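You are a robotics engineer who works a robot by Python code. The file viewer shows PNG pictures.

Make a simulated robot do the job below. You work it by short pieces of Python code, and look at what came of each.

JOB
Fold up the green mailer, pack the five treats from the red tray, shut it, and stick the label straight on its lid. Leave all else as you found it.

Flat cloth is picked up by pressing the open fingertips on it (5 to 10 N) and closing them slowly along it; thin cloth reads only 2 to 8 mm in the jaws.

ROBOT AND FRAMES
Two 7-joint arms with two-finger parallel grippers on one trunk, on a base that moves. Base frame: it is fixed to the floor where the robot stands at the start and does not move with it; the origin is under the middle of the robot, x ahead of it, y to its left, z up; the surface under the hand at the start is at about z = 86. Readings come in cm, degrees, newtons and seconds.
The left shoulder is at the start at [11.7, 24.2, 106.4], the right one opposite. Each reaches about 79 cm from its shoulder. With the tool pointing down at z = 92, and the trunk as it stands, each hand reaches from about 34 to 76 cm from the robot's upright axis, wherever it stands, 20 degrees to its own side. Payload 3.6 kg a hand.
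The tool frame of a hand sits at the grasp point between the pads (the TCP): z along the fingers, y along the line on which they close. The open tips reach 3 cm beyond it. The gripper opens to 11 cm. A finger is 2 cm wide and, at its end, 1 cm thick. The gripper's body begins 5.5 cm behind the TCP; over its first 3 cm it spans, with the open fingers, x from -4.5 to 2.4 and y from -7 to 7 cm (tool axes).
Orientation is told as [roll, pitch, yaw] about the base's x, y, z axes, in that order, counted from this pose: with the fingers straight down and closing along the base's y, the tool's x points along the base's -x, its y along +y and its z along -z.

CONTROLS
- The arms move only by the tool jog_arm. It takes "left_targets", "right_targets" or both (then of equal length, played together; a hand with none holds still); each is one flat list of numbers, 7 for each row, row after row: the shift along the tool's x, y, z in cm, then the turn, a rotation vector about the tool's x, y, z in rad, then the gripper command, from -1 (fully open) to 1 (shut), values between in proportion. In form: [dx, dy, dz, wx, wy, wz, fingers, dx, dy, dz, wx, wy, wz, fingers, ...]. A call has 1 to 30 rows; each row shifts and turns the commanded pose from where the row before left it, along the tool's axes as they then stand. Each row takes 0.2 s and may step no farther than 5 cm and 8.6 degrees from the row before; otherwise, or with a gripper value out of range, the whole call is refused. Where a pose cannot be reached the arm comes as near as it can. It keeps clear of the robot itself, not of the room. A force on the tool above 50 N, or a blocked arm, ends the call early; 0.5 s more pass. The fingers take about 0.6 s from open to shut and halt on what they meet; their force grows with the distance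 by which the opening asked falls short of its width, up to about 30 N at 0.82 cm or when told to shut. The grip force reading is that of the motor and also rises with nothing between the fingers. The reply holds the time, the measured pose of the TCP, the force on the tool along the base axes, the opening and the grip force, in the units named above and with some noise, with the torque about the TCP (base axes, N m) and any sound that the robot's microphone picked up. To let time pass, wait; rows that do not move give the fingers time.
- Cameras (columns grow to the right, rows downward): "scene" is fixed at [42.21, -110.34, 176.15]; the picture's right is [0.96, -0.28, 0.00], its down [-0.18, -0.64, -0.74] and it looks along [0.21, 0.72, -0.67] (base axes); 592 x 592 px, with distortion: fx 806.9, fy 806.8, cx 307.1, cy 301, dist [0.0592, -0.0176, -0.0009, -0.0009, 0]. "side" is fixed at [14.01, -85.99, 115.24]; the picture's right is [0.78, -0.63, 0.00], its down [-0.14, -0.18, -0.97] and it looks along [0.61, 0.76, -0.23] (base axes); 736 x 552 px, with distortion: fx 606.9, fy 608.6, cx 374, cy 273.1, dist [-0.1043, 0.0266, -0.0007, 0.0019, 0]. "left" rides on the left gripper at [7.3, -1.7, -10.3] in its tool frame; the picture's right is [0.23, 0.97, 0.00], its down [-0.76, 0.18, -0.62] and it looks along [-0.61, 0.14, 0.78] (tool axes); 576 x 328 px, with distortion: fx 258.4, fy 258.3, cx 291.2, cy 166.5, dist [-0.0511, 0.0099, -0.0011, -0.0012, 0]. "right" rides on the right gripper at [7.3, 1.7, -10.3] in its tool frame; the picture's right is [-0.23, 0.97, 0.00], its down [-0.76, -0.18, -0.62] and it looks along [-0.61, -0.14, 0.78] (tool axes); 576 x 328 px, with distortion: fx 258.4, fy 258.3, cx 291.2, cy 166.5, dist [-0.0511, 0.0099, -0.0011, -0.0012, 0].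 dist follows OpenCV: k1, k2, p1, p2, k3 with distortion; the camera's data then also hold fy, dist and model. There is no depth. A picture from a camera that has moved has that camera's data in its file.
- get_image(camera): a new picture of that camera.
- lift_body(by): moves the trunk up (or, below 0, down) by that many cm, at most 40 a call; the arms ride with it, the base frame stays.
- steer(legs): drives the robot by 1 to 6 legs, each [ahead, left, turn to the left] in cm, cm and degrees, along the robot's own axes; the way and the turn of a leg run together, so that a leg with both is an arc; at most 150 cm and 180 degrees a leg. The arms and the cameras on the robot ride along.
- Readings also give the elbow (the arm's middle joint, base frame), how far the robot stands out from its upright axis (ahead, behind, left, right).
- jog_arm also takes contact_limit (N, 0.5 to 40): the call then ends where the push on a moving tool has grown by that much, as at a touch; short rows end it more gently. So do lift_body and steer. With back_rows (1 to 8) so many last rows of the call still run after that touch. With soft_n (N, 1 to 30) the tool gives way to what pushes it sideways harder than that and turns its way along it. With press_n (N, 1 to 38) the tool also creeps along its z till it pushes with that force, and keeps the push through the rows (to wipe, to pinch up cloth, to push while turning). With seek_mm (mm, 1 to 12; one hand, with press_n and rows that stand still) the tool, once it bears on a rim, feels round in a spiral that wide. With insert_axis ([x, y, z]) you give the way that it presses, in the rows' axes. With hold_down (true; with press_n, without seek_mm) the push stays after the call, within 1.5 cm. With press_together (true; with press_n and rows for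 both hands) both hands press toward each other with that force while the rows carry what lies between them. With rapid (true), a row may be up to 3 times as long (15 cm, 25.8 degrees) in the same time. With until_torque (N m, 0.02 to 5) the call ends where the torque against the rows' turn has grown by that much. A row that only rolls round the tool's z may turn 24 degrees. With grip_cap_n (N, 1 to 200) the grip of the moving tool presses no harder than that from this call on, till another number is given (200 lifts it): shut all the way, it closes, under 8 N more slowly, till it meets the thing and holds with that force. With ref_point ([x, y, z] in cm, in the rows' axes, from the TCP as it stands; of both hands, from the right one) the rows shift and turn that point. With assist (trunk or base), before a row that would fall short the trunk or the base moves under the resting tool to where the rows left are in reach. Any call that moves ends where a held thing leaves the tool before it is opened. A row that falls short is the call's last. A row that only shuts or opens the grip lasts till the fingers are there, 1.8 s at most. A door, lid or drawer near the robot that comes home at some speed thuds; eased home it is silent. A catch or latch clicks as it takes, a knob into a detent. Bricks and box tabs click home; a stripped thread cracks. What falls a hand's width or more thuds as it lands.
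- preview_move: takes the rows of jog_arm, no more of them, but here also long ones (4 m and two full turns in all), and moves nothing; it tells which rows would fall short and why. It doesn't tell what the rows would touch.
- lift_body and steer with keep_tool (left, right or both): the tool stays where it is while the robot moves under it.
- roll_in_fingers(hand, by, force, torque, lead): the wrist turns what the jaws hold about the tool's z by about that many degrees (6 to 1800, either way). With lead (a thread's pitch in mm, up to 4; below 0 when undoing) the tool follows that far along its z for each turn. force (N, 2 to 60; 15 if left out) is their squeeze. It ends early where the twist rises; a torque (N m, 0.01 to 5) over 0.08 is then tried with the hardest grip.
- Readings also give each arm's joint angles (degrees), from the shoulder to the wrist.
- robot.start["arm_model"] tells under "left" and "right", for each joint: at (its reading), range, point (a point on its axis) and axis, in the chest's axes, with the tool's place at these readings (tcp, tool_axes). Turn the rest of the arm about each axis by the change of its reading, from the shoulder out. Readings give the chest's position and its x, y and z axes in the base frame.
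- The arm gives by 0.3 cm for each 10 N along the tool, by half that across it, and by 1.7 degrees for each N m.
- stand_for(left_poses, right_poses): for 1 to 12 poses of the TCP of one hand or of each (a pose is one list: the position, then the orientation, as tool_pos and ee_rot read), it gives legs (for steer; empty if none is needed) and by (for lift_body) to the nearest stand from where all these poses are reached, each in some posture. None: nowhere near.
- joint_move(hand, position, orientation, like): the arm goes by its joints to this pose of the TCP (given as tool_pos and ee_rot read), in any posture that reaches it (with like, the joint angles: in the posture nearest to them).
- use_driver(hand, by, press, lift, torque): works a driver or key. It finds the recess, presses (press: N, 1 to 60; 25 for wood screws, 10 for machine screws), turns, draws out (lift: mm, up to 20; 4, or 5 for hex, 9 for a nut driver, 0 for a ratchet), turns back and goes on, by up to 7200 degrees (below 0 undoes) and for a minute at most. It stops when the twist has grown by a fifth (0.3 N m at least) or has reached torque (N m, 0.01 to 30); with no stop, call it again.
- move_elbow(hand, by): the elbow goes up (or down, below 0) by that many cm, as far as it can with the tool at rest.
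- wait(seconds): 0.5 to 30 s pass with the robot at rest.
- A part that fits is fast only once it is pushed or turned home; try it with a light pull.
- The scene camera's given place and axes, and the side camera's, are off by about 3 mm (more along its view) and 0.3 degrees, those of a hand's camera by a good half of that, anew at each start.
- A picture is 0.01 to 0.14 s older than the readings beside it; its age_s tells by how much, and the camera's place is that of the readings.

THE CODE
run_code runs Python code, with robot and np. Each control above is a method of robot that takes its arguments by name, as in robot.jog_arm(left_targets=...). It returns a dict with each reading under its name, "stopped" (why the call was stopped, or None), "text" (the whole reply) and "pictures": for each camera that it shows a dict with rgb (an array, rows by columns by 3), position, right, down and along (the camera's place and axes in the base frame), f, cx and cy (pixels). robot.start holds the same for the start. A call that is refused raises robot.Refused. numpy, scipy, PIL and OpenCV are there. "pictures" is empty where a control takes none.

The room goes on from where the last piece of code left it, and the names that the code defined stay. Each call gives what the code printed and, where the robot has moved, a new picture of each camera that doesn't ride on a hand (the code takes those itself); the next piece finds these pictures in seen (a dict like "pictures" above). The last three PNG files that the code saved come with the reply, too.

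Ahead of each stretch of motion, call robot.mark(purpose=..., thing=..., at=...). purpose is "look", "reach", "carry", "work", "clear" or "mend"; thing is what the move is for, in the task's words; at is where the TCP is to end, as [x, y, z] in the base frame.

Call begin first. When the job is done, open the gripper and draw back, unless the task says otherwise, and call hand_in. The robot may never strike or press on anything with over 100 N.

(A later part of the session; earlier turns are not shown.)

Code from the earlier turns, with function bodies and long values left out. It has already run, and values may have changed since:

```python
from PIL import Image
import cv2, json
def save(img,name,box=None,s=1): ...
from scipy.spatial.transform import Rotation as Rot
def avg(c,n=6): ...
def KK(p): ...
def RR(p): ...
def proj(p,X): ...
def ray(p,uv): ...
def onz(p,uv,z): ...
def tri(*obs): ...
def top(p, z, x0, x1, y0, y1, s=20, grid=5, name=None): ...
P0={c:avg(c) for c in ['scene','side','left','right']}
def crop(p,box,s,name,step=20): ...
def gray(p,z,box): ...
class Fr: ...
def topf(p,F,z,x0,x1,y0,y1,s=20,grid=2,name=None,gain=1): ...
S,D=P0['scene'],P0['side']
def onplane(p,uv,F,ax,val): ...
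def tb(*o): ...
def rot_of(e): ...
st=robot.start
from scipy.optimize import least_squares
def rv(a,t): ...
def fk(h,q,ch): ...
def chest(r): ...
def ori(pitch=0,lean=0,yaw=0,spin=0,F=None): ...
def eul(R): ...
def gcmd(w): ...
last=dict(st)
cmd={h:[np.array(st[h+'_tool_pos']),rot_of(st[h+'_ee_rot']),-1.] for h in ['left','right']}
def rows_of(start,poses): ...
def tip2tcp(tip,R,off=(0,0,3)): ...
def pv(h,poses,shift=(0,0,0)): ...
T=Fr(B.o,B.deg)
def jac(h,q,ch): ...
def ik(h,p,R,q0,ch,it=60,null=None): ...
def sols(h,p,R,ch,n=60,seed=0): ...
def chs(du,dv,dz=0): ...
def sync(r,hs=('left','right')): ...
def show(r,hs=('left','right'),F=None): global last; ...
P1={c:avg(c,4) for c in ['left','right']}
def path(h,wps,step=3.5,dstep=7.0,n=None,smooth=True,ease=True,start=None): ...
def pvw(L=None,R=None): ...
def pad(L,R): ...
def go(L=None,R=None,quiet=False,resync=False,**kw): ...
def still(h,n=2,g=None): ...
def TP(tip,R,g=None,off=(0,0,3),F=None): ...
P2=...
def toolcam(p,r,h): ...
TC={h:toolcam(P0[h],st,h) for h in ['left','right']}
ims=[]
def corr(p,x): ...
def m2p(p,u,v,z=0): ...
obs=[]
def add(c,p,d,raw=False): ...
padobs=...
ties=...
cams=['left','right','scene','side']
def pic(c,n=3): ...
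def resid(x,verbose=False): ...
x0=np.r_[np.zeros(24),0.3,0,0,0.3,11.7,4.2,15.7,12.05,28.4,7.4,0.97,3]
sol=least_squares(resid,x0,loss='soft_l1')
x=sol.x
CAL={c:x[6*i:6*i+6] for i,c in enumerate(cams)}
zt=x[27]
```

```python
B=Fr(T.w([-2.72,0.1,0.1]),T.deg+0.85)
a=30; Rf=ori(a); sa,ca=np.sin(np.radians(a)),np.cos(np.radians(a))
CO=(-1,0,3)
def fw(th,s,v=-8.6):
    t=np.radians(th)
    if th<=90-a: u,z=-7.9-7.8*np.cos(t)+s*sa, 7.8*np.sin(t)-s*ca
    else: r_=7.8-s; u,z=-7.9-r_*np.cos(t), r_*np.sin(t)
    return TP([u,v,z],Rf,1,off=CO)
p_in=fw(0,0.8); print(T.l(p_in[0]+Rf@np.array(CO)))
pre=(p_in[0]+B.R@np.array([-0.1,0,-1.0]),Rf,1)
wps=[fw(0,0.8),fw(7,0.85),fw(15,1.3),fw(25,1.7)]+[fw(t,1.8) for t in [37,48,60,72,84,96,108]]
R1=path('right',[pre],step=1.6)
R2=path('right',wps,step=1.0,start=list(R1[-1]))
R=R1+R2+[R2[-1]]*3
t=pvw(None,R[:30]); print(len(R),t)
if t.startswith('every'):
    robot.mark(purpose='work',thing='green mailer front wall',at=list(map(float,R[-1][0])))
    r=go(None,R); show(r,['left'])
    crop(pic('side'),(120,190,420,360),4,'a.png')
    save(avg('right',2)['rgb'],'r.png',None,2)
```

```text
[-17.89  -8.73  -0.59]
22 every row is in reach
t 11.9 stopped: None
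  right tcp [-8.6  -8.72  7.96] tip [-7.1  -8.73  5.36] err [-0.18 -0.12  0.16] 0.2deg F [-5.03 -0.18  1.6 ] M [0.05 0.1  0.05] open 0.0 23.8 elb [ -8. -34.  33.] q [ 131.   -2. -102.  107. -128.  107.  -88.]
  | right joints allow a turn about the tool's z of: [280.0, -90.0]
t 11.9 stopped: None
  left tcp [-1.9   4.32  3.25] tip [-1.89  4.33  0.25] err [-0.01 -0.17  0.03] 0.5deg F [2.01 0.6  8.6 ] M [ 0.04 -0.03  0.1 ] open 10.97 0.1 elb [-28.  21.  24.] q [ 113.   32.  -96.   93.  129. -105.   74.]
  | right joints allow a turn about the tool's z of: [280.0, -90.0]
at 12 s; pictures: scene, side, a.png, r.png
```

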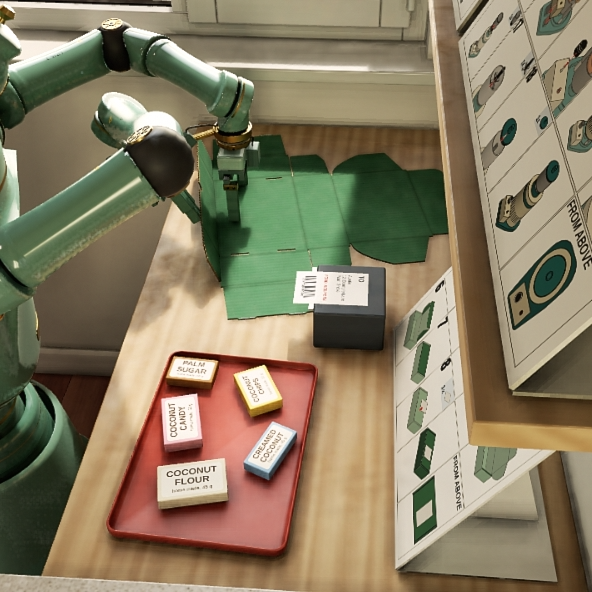

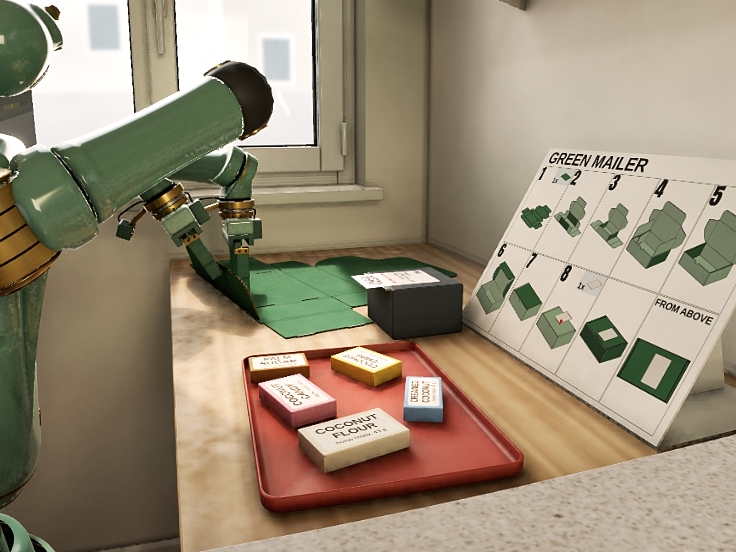

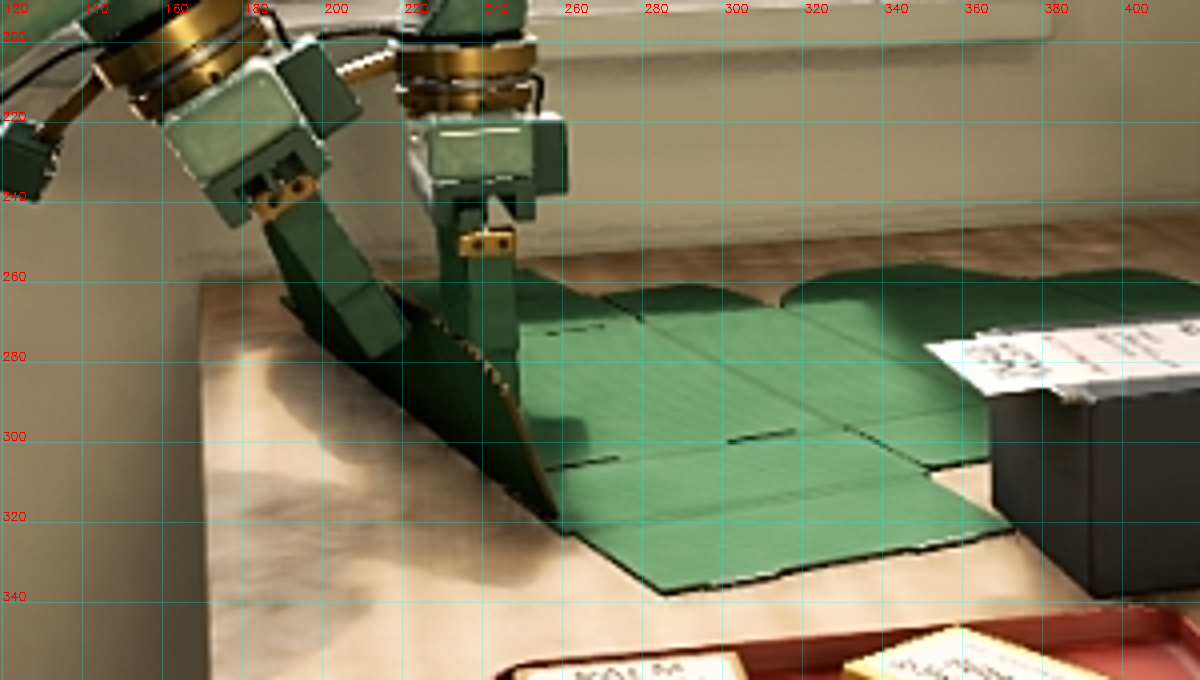

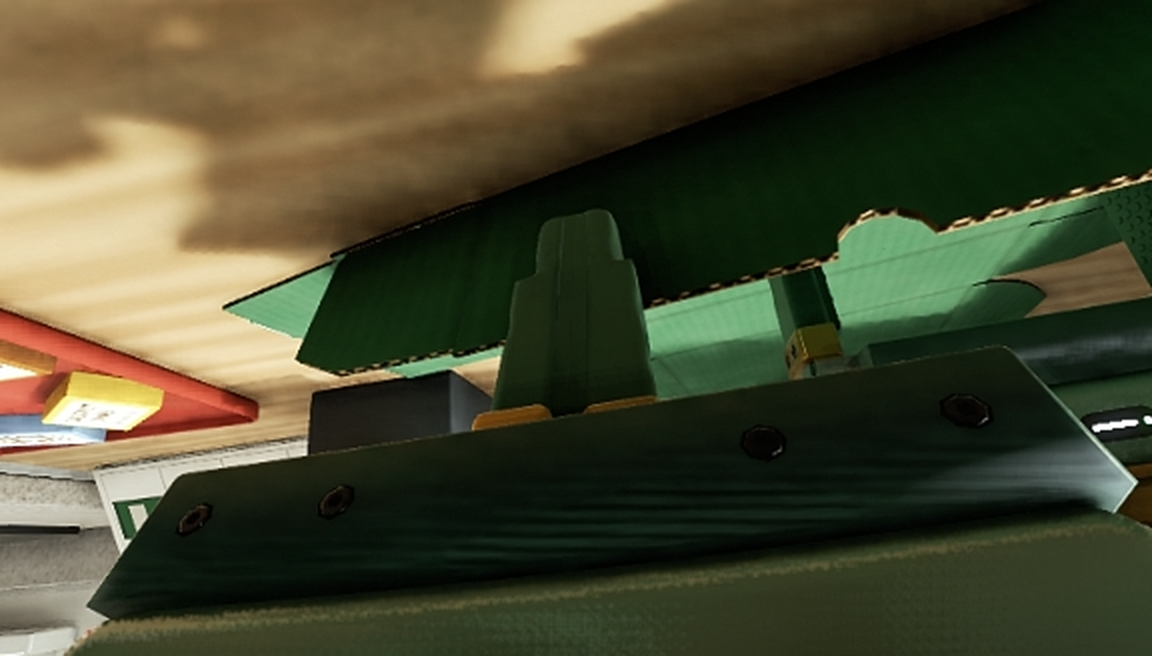

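```python
HU,HV=7.85,12.25
# each panel: parent, hinge origin in the parent's frame, outward direction (deg), outline (out, along)
ear=[(0,.35),(7.4,.35),(7.4,5.9),(4.9,7.2),(0,7.5)]
dust=[(0,.3),(2.3,1.2),(4.8,3.2),(7.1,6.4),(7.1,12.2),(0,14.7)]
PAN={'F':('base',(-HU,0),180,[(0,-12.05),(7.8,-12.05),(7.8,-1.05),(6.75,0),(7.8,1.05),(7.8,12.05),(0,12.05)]),
'K':('base',(HU,0),0,[(0,-12.05),(7.9,-12.05),(7.9,12.05),(0,12.05)]),
'eFR':('F',(0,12.05),90,[(o,-h) for o,h in ear]),'eFL':('F',(0,-12.05),-90,ear),
'eKL':('K',(0,12.05),90,[(o,-h) for o,h in ear]),'eKR':('K',(0,-12.05),-90,ear),
'lid':('K',(7.9,0),0,[(0,-11.15),(15.35,-11.15),(15.35,11.15),(0,11.15)]),
'dL':('lid',(0,11.15),90,[(o,-h) for o,h in dust]),'dR':('lid',(0,-11.15),-90,dust),
'tuck':('lid',(15.35,0),0,[(0,-10.8),(5.8,-10.7),(6.9,-9.7),(6.9,9.7),(5.8,10.7),(0,10.8)])}
for s_,d_ in (('L',90),('R',-90)):
    PAN['W'+s_]=('base',(0,HV*np.sign(d_)),d_,[(0,-HU),(7.95,-HU),(7.95,HU),(0,HU)])
    PAN['S'+s_]=('W'+s_,(7.95,0),0,[(0,-7.6),(.7,-7.6),(.7,7.6),(0,7.6)])
    PAN['I'+s_]=('S'+s_,(.7,0),0,[(0,-7.6),(7.45,-7.3),(7.45,7.3),(0,7.6)])
ZT=0.2
M=dict(u=-2.7,v=0.1,yaw=0.85,z=0,roll=0,pitch=0); M.update({k:0 for k in PAN})
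def frames(M):
    R0=T.R@Rot.from_euler('ZYX',[M['yaw'],M['pitch'],M['roll']],degrees=True).as_matrix()
    Fm={'base':(T.w([M['u'],M['v'],ZT+M['z']]),R0)}
    for k,(par,o,d,_) in PAN.items():
        p,R=Fm[par]; Fm[k]=(p+R@np.array([*o,0]),R@rv([0,0,1],np.radians(d))@rv([0,-1,0],np.radians(M[k])))
    return Fm
def pt(M,k,a,b,c=0):
    p,R=frames(M)[k]; return p+R@np.array([a,b,c],float)
def outlines(M):
    Fm=frames(M); out={}
    polys={k:v[3] for k,v in PAN.items()}; polys['base']=[(-HU,-HV),(HU,-HV),(HU,HV),(-HU,HV)]
    for k,poly in polys.items():
        p,R=Fm[k]; out[k]=np.array([p+R@np.array([a,b,0]) for a,b in poly])
    p,R=Fm['base']
    for su in(-1,1):
        for sv in(-1,1): out['slot%d%d'%(su,sv)]=np.array([p+R@np.array([su*a,sv*b,0]) for a,b in[(2.55,11.4),(5.8,11.4),(5.8,11.86),(2.55,11.86)]])
    return out
def over(p,M,box,s,name,gam=1,step=20,extra=None):
    im=Image.fromarray((255*(p['rgb']/255.)**(1/gam)).astype(np.uint8)).crop(box); a=np.array(im.resize((int(im.width*s),int(im.height*s)),Image.BICUBIC)); ov=a.copy()
    O=outlines(M) if M else {}
    if extra: O.update(extra)
    for k,o in O.items():
        o=np.vstack([o,o[:1]]); d=np.vstack([np.linspace(o[i],o[i+1],12) for i in range(len(o)-1)])
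        u=proj(p,d); c=(d-p['position'])@RR(p).T; ok=(c[:,2]>1)&(np.hypot(c[:,0],c[:,1])<1.7*c[:,2])
        u=((u-box[:2]+.5)*s*16).astype(np.int32)
        for i in range(len(u)-1):
            if ok[i] and ok[i+1]: cv2.line(ov,tuple(map(int,u[i])),tuple(map(int,u[i+1])),(255,40,255),1,cv2.LINE_AA,4)
    a=cv2.addWeighted(ov,.65,a,.35,0)
    for x in range(int(np.ceil(box[0]/step)*step),box[2],step):
        c=int((x-box[0]+.5)*s); cv2.line(a,(c,0),(c,8),(255,0,0),1); cv2.putText(a,str(x),(c+2,18),0,.4,(255,0,0),1)
    for y in range(int(np.ceil(box[1]/step)*step),box[3],step):
        c=int((y-box[1]+.5)*s); cv2.line(a,(0,c),(8,c),(255,0,0),1); cv2.putText(a,str(y),(10,c+4),0,.4,(255,0,0),1)
    if name: Image.fromarray(a).save(name)
    return a
def fit(M,keys,obs):
    """obs: (picture, panel, a, b, (px,py))"""
    def f(x):
        m=dict(M); m.update(zip(keys,x)); return np.concatenate([proj(p,pt(m,k,a,b))-uv for p,k,a,b,uv in obs])
    s=least_squares(f,[M[k] for k in keys],loss='soft_l1'); m=dict(M); m.update(zip(keys,map(float,s.x)))
    print({k:round(m[k],2) for k in keys},'res',np.round(s.fun,1)); return m
V={c:pic(c) for c in cams}
M=fit(M|dict(yaw=14,F=65),['u','v','yaw','F'],[(V['side'],'IR',7.45,-7.3,(285,337.5)),(V['side'],'IR',7.45,7.3,(373,322)),(V['side'],'base',4.17,-11.63,(309.5,298)),(V['right'],'F',7.8,1.05,(419,129)),(V['right'],'F',7.8,-1.05,(468,115)),(V['right'],'F',7.8,12.05,(227,177))])
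over(V['scene'],M,(150,110,470,360),4,'a.png',1.4); over(V['side'],M,(160,230,480,360),4,'b.png',1.4); over(V['right'],M,(0,0,576,328),2,'c.png',1.4)
```

```text
{'u': -0.18, 'v': 0.76, 'yaw': 11.02, 'F': 70.6} res [ 0.1 -0.3  0.1 -0.4  1.   0.7  1.4 -0.9 -0.1  0.8 -1.6  1.4]
at 12 s; pictures: a.png, b.png, c.png
```

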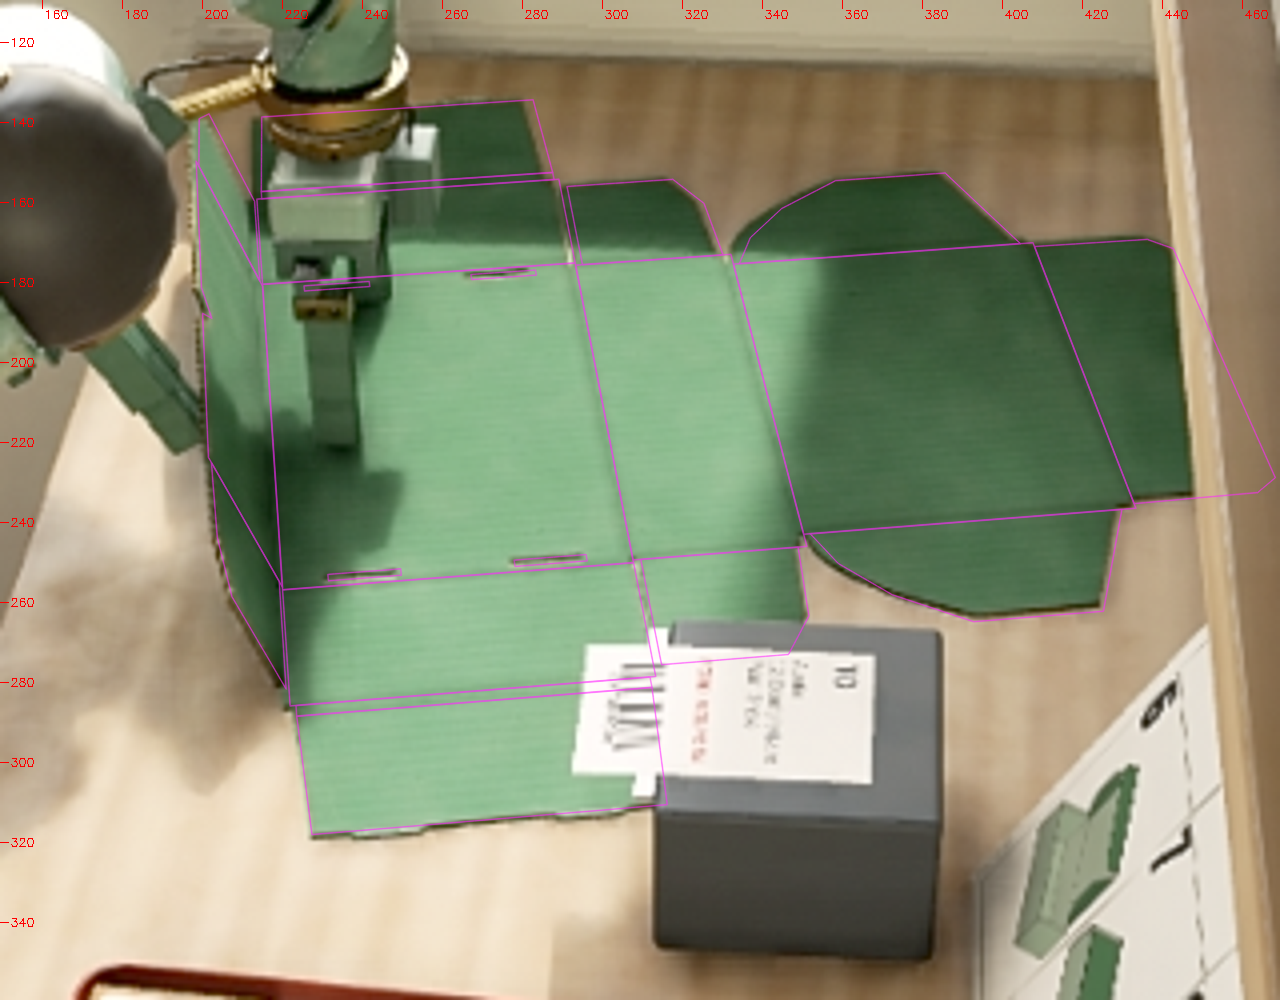

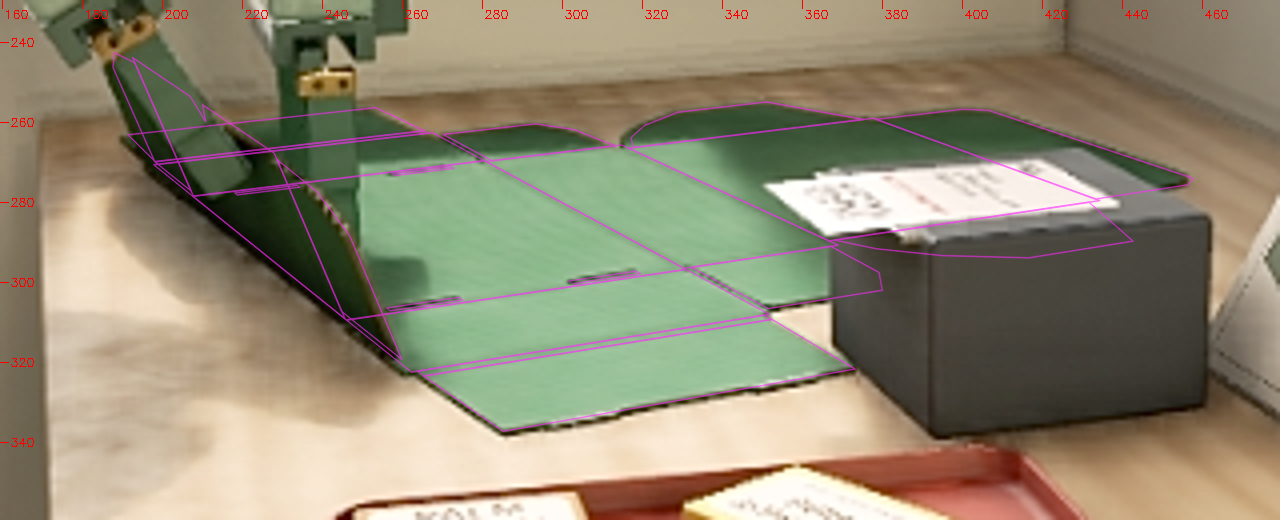

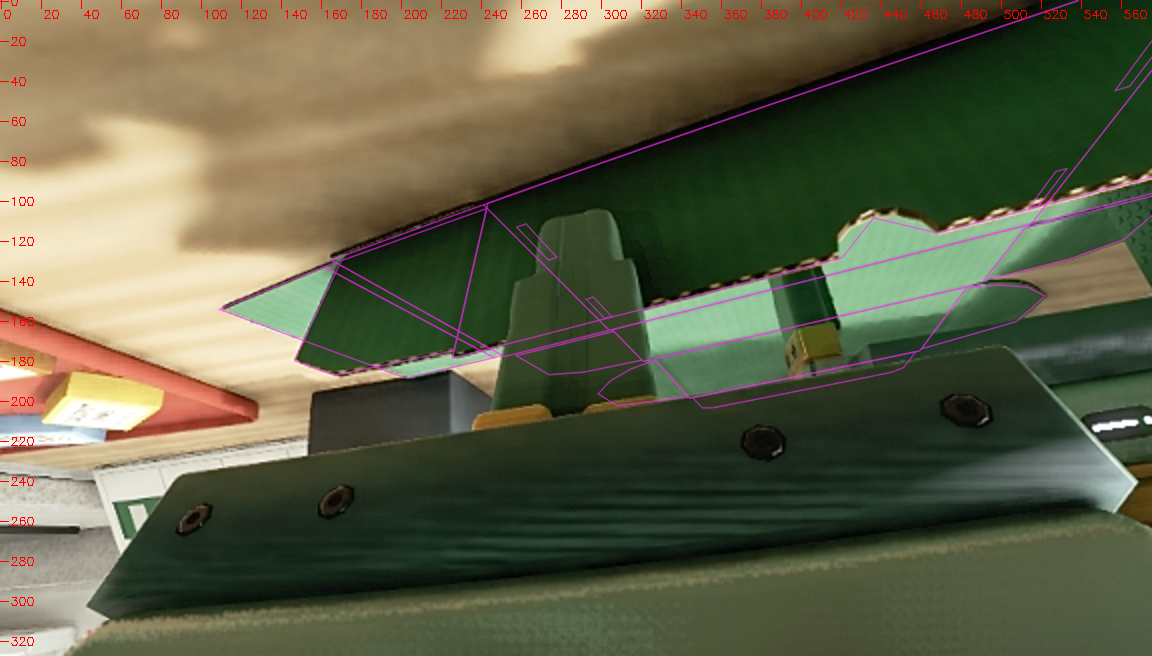

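```python
def boxF(M): return Fr(T.w([M['u'],M['v'],0.1]),T.deg+M['yaw'])
B=boxF(M)
p=T.l(cmd['right'][0]+3*cmd['right'][1][:,2]); print(p)
R=path('right',[TP(p+[-4.5,-1.5,0.3],cmd['right'][1],1,F=T),TP([-13,-17,11],ori(22,5,0,F=T),1,F=T),TP([-5,-25,14],ori(10,15,8,F=T),1,F=T)],step=3)
t=pvw(None,R); print(len(R),t)
robot.mark(purpose='clear',thing='green mailer front wall',at=list(map(float,R[-1][0])))
r=go(None,R); show(r,['left'])
V={c:pic(c) for c in cams}
over(V['scene'],M|dict(F=45),(150,110,470,360),4,'a.png',1.4); over(V['side'],M|dict(F=45),(160,230,480,360),4,'b.png',1.4); over(V['right'],M|dict(F=45),(0,0,576,328),2,'c.png',1.4)
```

```text
[-9.5  -8.6   5.31]
11 every row is in reach
t 14.5 stopped: None
  right tcp [-10.31 -25.06  16.78] tip [ -9.74 -24.32  13.93] err [-0.09  0.04  0.03] 0.2deg F [-0.28 -0.15 -0.4 ] M [ 0.   -0.01  0.04] open 0.0 24.1 elb [ -6. -59.  29.] q [ 128.   47.  -84.  124. -108.  102. -119.]
  | right joints allow a turn about the tool's z of: [320.0, -50.0]
t 14.5 stopped: None
  left tcp [-3.74  4.43  3.25] tip [-3.73  4.43  0.25] err [-0.06 -0.16  0.03] 0.4deg F [-0.21  0.07  6.7 ] M [0.07 0.04 0.06] open 10.97 0.0 elb [-28.  21.  23.] q [ 113.   32.  -96.   93.  129. -105.   74.]
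  | right joints allow a turn about the tool's z of: [320.0, -50.0]
at 15 s; pictures: scene, side, a.png, b.png, c.png
```

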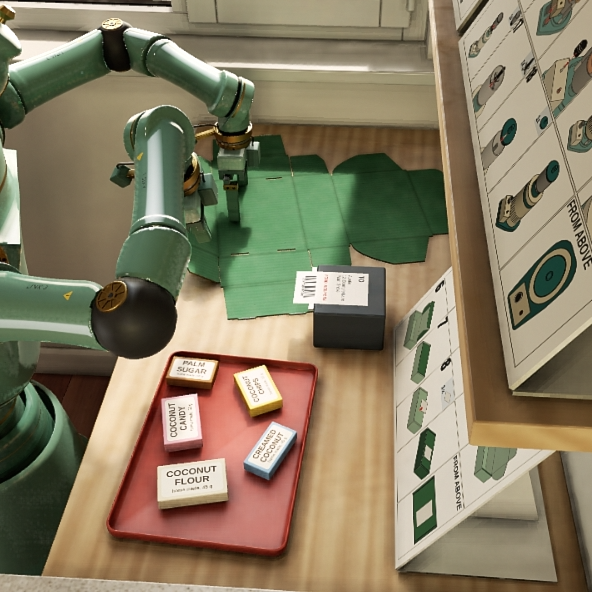

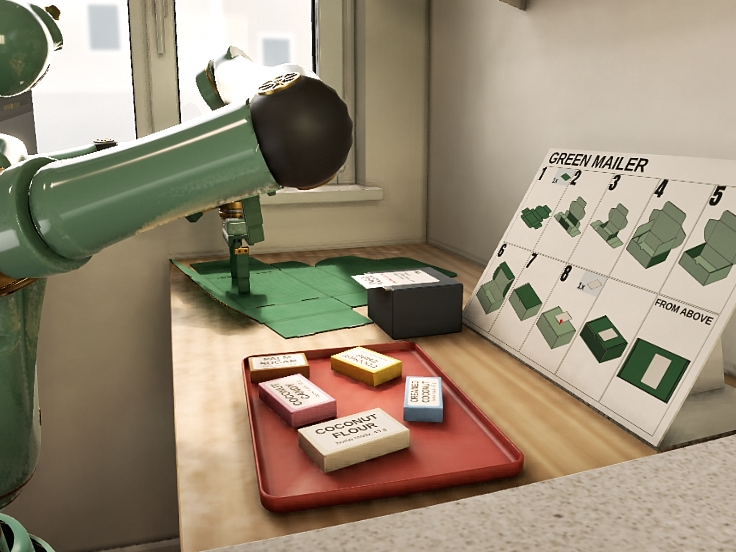

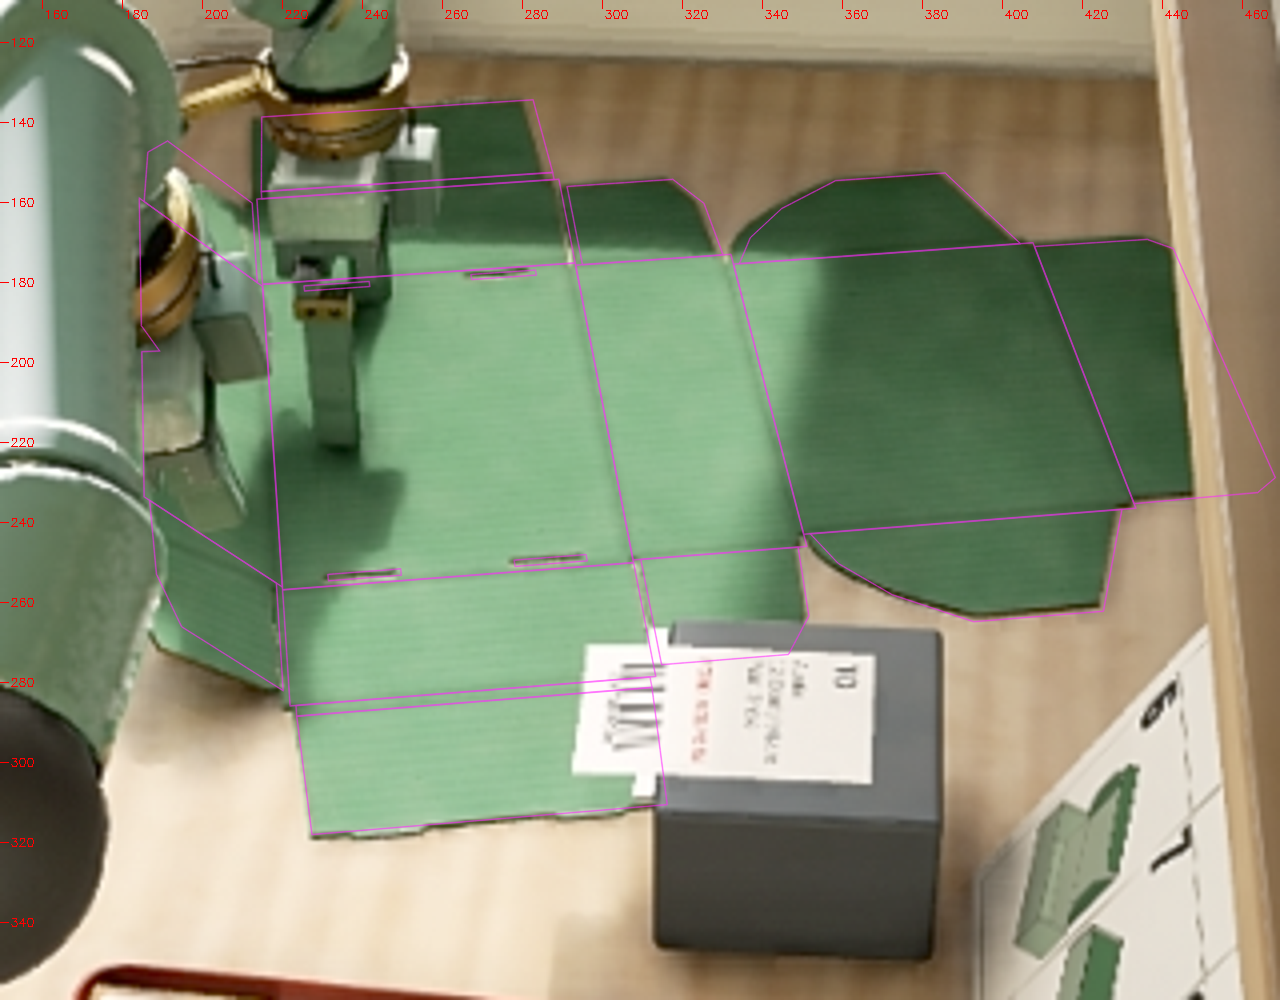

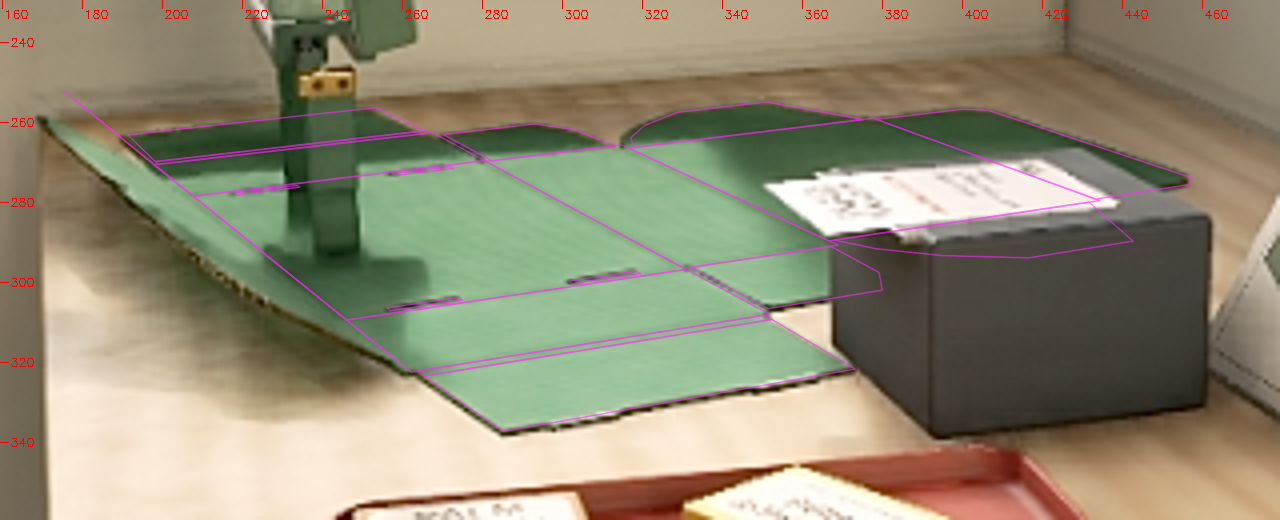

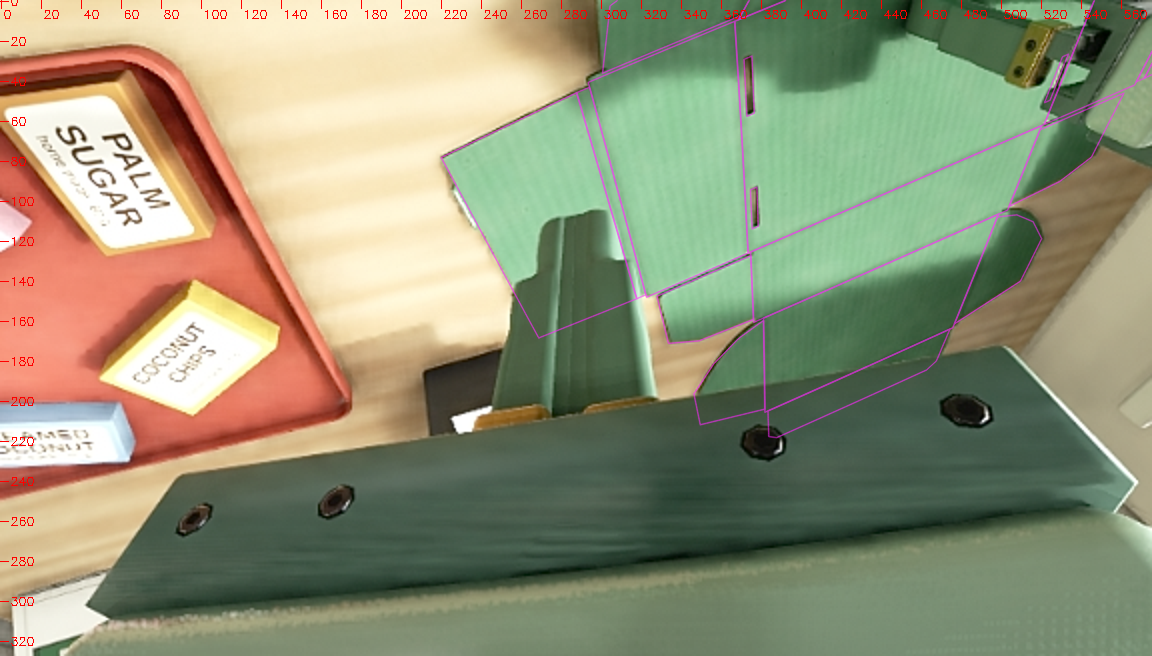

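```python
M=fit(M|dict(F=30),['F'],[(V['side'],'eFL',7.4,5.9,(169,258.3)),(V['scene'],'eFR',7.4,-5.9,(188.5,271))])
print(T.l(pt(M,'F',7.8,0)))
over(V['side'],M,(160,230,480,360),4,'b.png',1.4);
```

```text
{'F': 31.82} res [4.8 1.1 1.9 0.3]
[-14.39  -2.01   4.31]
at 15 s; pictures: b.png
```

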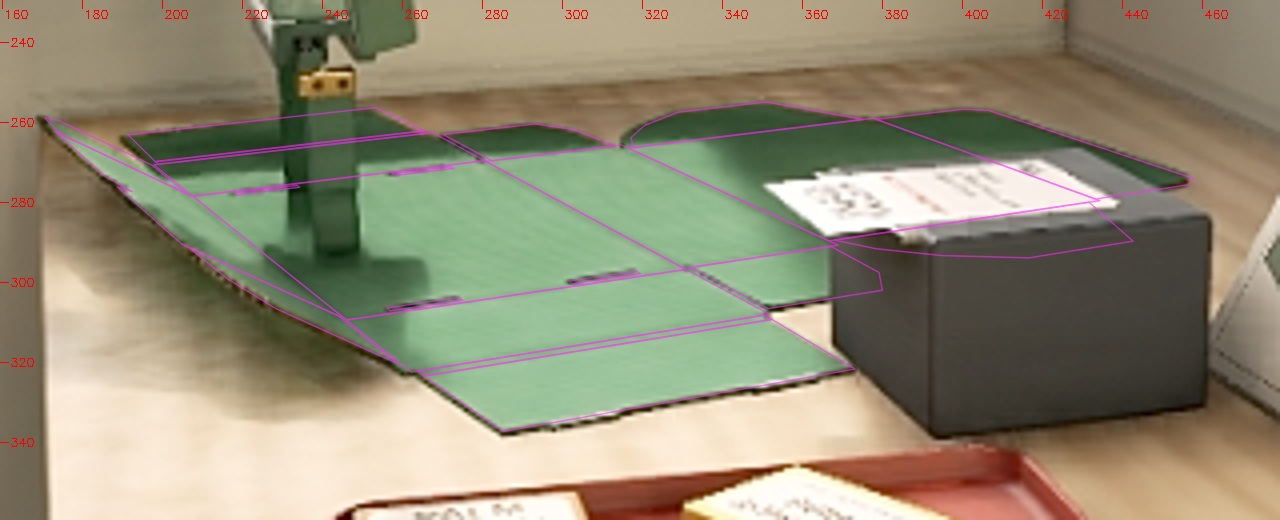

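```python
a=30; Rf=ori(a)
def fw(th,s,v=-8.6):
    t=np.radians(th)
    if th<=90-a: u,z=-7.9-7.8*np.cos(t)+s*sa, 0.1+7.8*np.sin(t)-s*ca
    else: r_=7.8-s; u,z=-7.85-r_*np.cos(t)-0.2*np.sin(t), 0.1+r_*np.sin(t)-0.2*np.cos(t)
    return TP([u,v,z],Rf,1,off=CO)
R=path('right',[TP([-15,-17,9.5],ori(22,5,0),1),TP([-18.3,-10,4],Rf,1),fw(24,1.6)],step=3)
p=B.l(cmd['left'][0])-[0,0,3]
L=path('left',[TP(p+[0.3,0,1.3],cmd['left'][1],-1),TP([4.6,5,1.6],ori(),-1),TP([5.2,5,0.55],ori(),-1)],n=len(R))
t=pvw(L,R); print(len(R),t)
if t.startswith('every'):
    robot.mark(purpose='mend',thing='green mailer front wall',at=list(map(float,R[-1][0])))
    r=go(L,R)
    r=go(still('left',2),press_n=20,hold_down=True)
    V={c:pic(c,2) for c in cams}
    over(V['left'],M,(0,0,576,328),2,'a.png',1.4); over(V['side'],M,(160,230,480,360),4,'b.png',1.4); over(V['right'],M,(0,0,576,328),2,'c.png',1.4)
```

```text
10 every row is in reach
t 17.7 stopped: None
  left tcp [5.24 5.01 3.18] tip [5.22 5.02 0.18] err [ 0.04  0.01 -0.37] 0.5deg F [-0.03 -0.41  0.2 ] M [ 0.   -0.01 -0.01] open 10.98 0.2 elb [-24.  15.  23.] q [ 111.   18.  -96.   61.  131. -108.   68.]
  right tcp [-16.79  -8.54   3.93] tip [-15.3   -8.55   1.33] err [-0.2   0.06 -0.05] 0.2deg F [0.45 0.38 0.3 ] M [ 0.01  0.01 -0.01] open 0.0 23.5 elb [ -7. -34.  30.] q [ 126.   -1. -103.  119. -135.  106.  -83.]
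  | left joints allow a turn about the tool's z of: [260.0, -120.0]
  | right joints allow a turn about the tool's z of: [280.0, -100.0]
t 18.3 stopped: None
  left tcp [5.24 5.04 3.13] tip [5.25 5.04 0.13] err [ 0.04  0.04 -0.42] 0.2deg F [ 1.47  2.16 17.8 ] M [ 0.08 -0.04 -0.23] open 10.97 0.1 elb [-24.  15.  23.] q [ 111.   18.  -96.   61.  131. -108.   68.]
  | left joints allow a turn about the tool's z of: [260.0, -130.0]
code18:43: RuntimeWarning: invalid value encountered in cast
  u=((u-box[:2]+.5)*s*16).astype(np.int32)
at 18 s; pictures: scene, side, a.png, b.png, c.png
```

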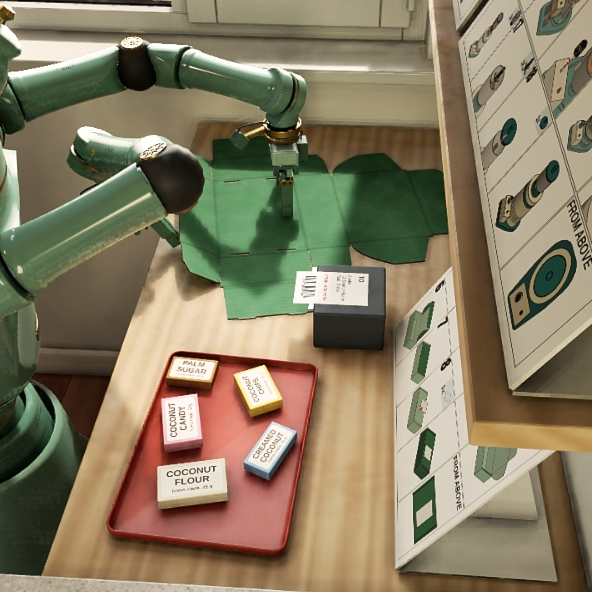

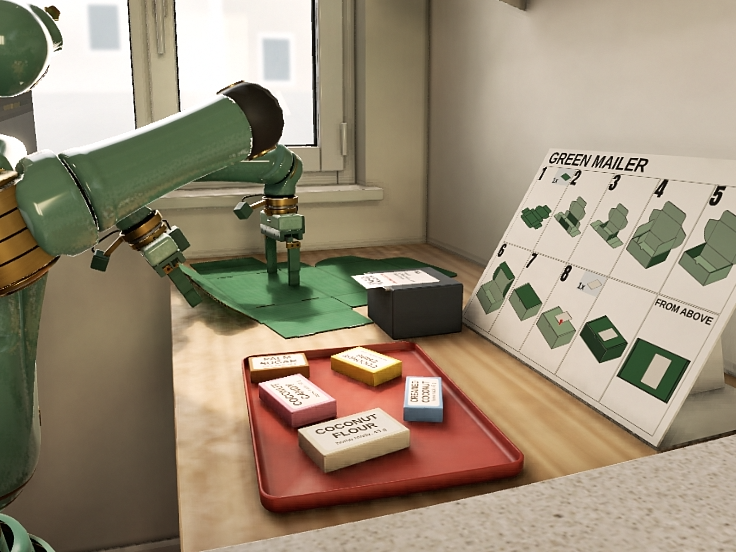

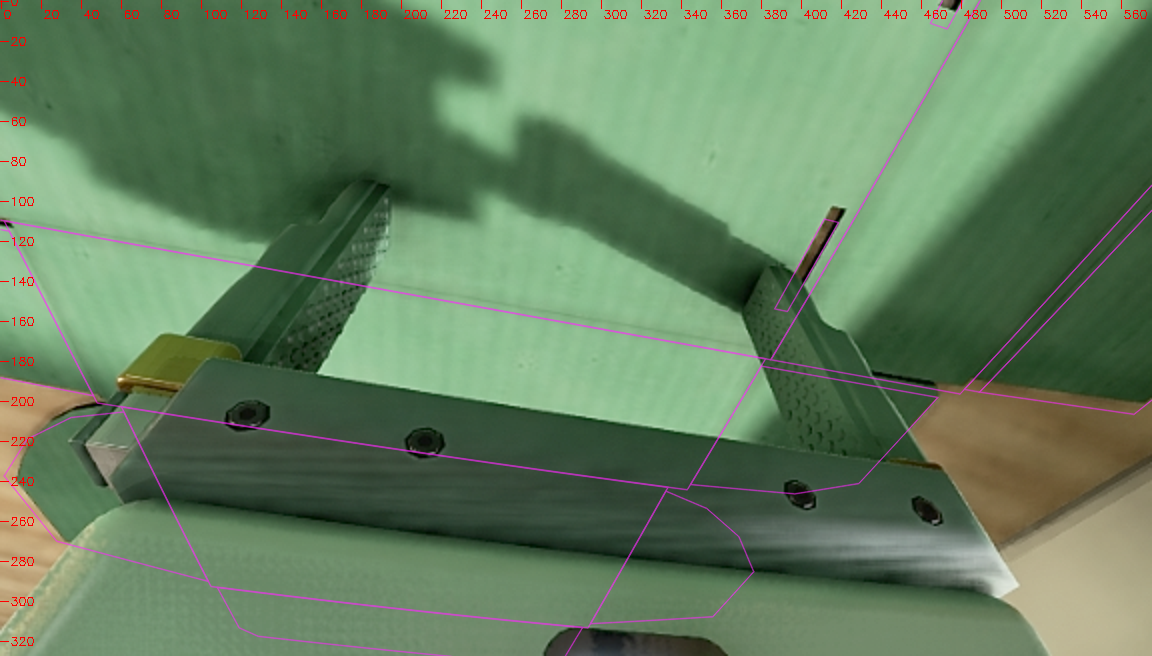

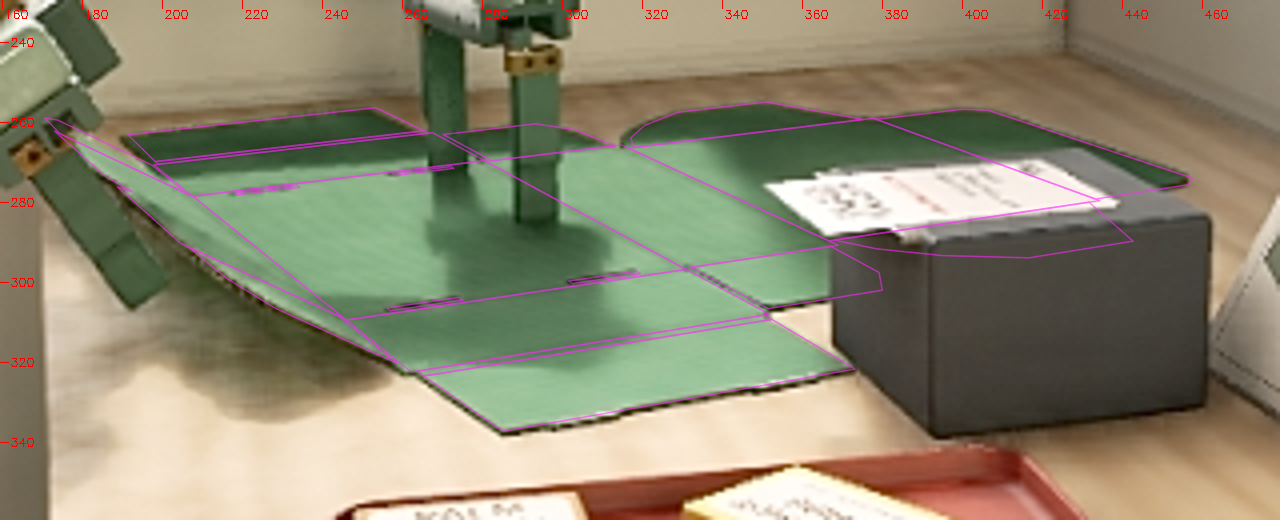

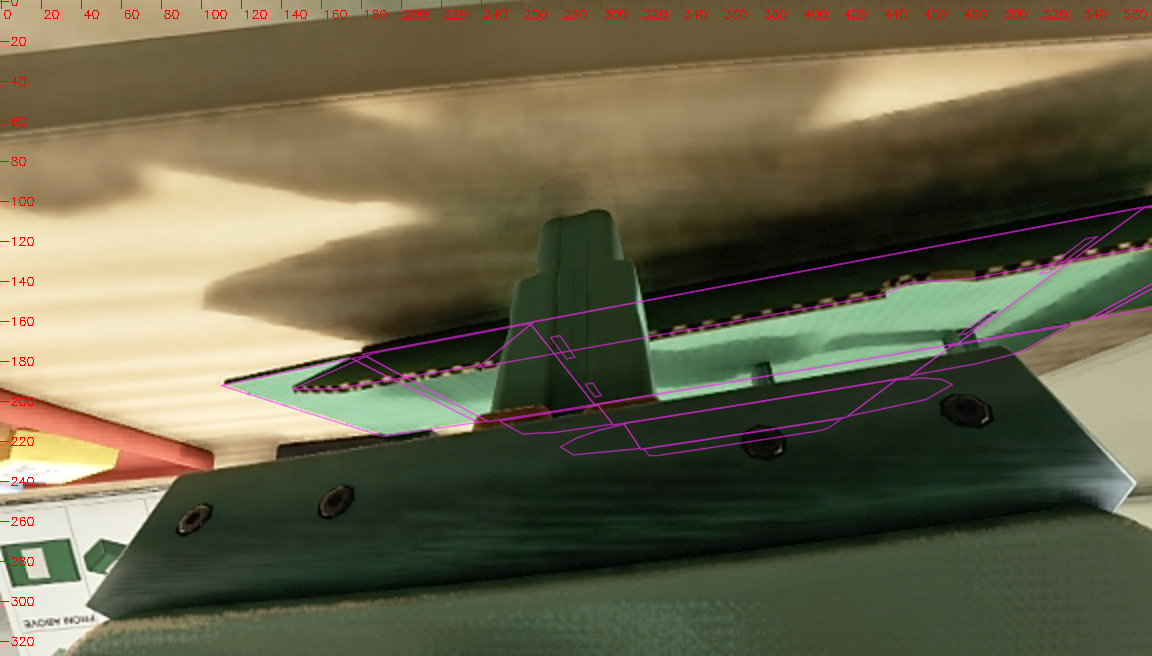

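```python
import warnings; warnings.filterwarnings('ignore')
def sync(r,hs=('left','right')):
    for h in hs:
        R=rot_of(r[h+'_ee_rot']); F=np.array(r[h+'_force']); p=np.array(r[h+'_tool_pos'])
        if np.linalg.norm(F)>2:
            Fa=R[:,2]*(F@R[:,2]); p=p-Fa*0.03-(F-Fa)*0.015
        cmd[h][0]=p; cmd[h][1]=R
sync(last,['left'])
M['u']-=0.22; B=boxF(M)
R=path('right',[fw(t,1.8) for t in [33,46,60,72,84,96,108,120,133]],step=1.1)
R=R+[R[-1]]*3
t=pvw(None,R); print(len(R),t)
robot.mark(purpose='work',thing='green mailer front wall',at=list(map(float,R[-1][0])))
r=go(None,R); show(r,['left'])
Va={c:pic(c,2) for c in ['side','right']}
over(Va['side'],M|dict(F=133),(160,230,480,360),4,'a.png',1.4);
R=path('right',[fw(t,1.8) for t in [120,105,90,75]],step=1.5)
r=go(None,R+[R[-1]]*2)
V={c:pic(c,2) for c in cams}
over(V['side'],M|dict(F=90),(160,230,480,360),4,'b.png',1.4); over(V['right'],M|dict(F=90),(0,0,576,328),2,'c.png',1.4)
```

```text
16 every row is in reach
t 21.6 stopped: None
  right tcp [-6.64 -8.59  7.02] tip [-5.13 -8.58  4.42] err [-0.37  0.01  0.3 ] 0.2deg F [-3.33  1.18  2.9 ] M [ 0.02 -0.05  0.03] open 0.0 23.5 elb [ -5. -37.  31.] q [ 127.    6. -104.  106. -132.   99. -101.]
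  | right joints allow a turn about the tool's z of: [290.0, -80.0]
t 21.6 stopped: None
  left tcp [5.44 4.9  3.24] tip [5.45 4.9  0.24] err [ 0.01 -0.07  0.64] 0.1deg F [ 2.02  1.95 18.8 ] M [ 0.05 -0.03 -0.26] open 10.97 0.1 elb [-24.  15.  23.] q [ 111.   18.  -96.   61.  130. -107.   68.]
  | right joints allow a turn about the tool's z of: [290.0, -80.0]
t 23.7 stopped: None
  right tcp [-12.19  -8.57   7.97] tip [-10.69  -8.57   5.37] err [-0.23  0.03  0.03] 0.2deg F [-0.25 -0.34 -0.2 ] M [-0.01  0.05  0.02] open 0.0 23.3 elb [ -6. -36.  32.] q [ 130.    4. -101.  113. -131.  104.  -94.]
  | right joints allow a turn about the tool's z of: [290.0, -90.0]
at 24 s; pictures: scene, side, a.png, b.png, c.png
```

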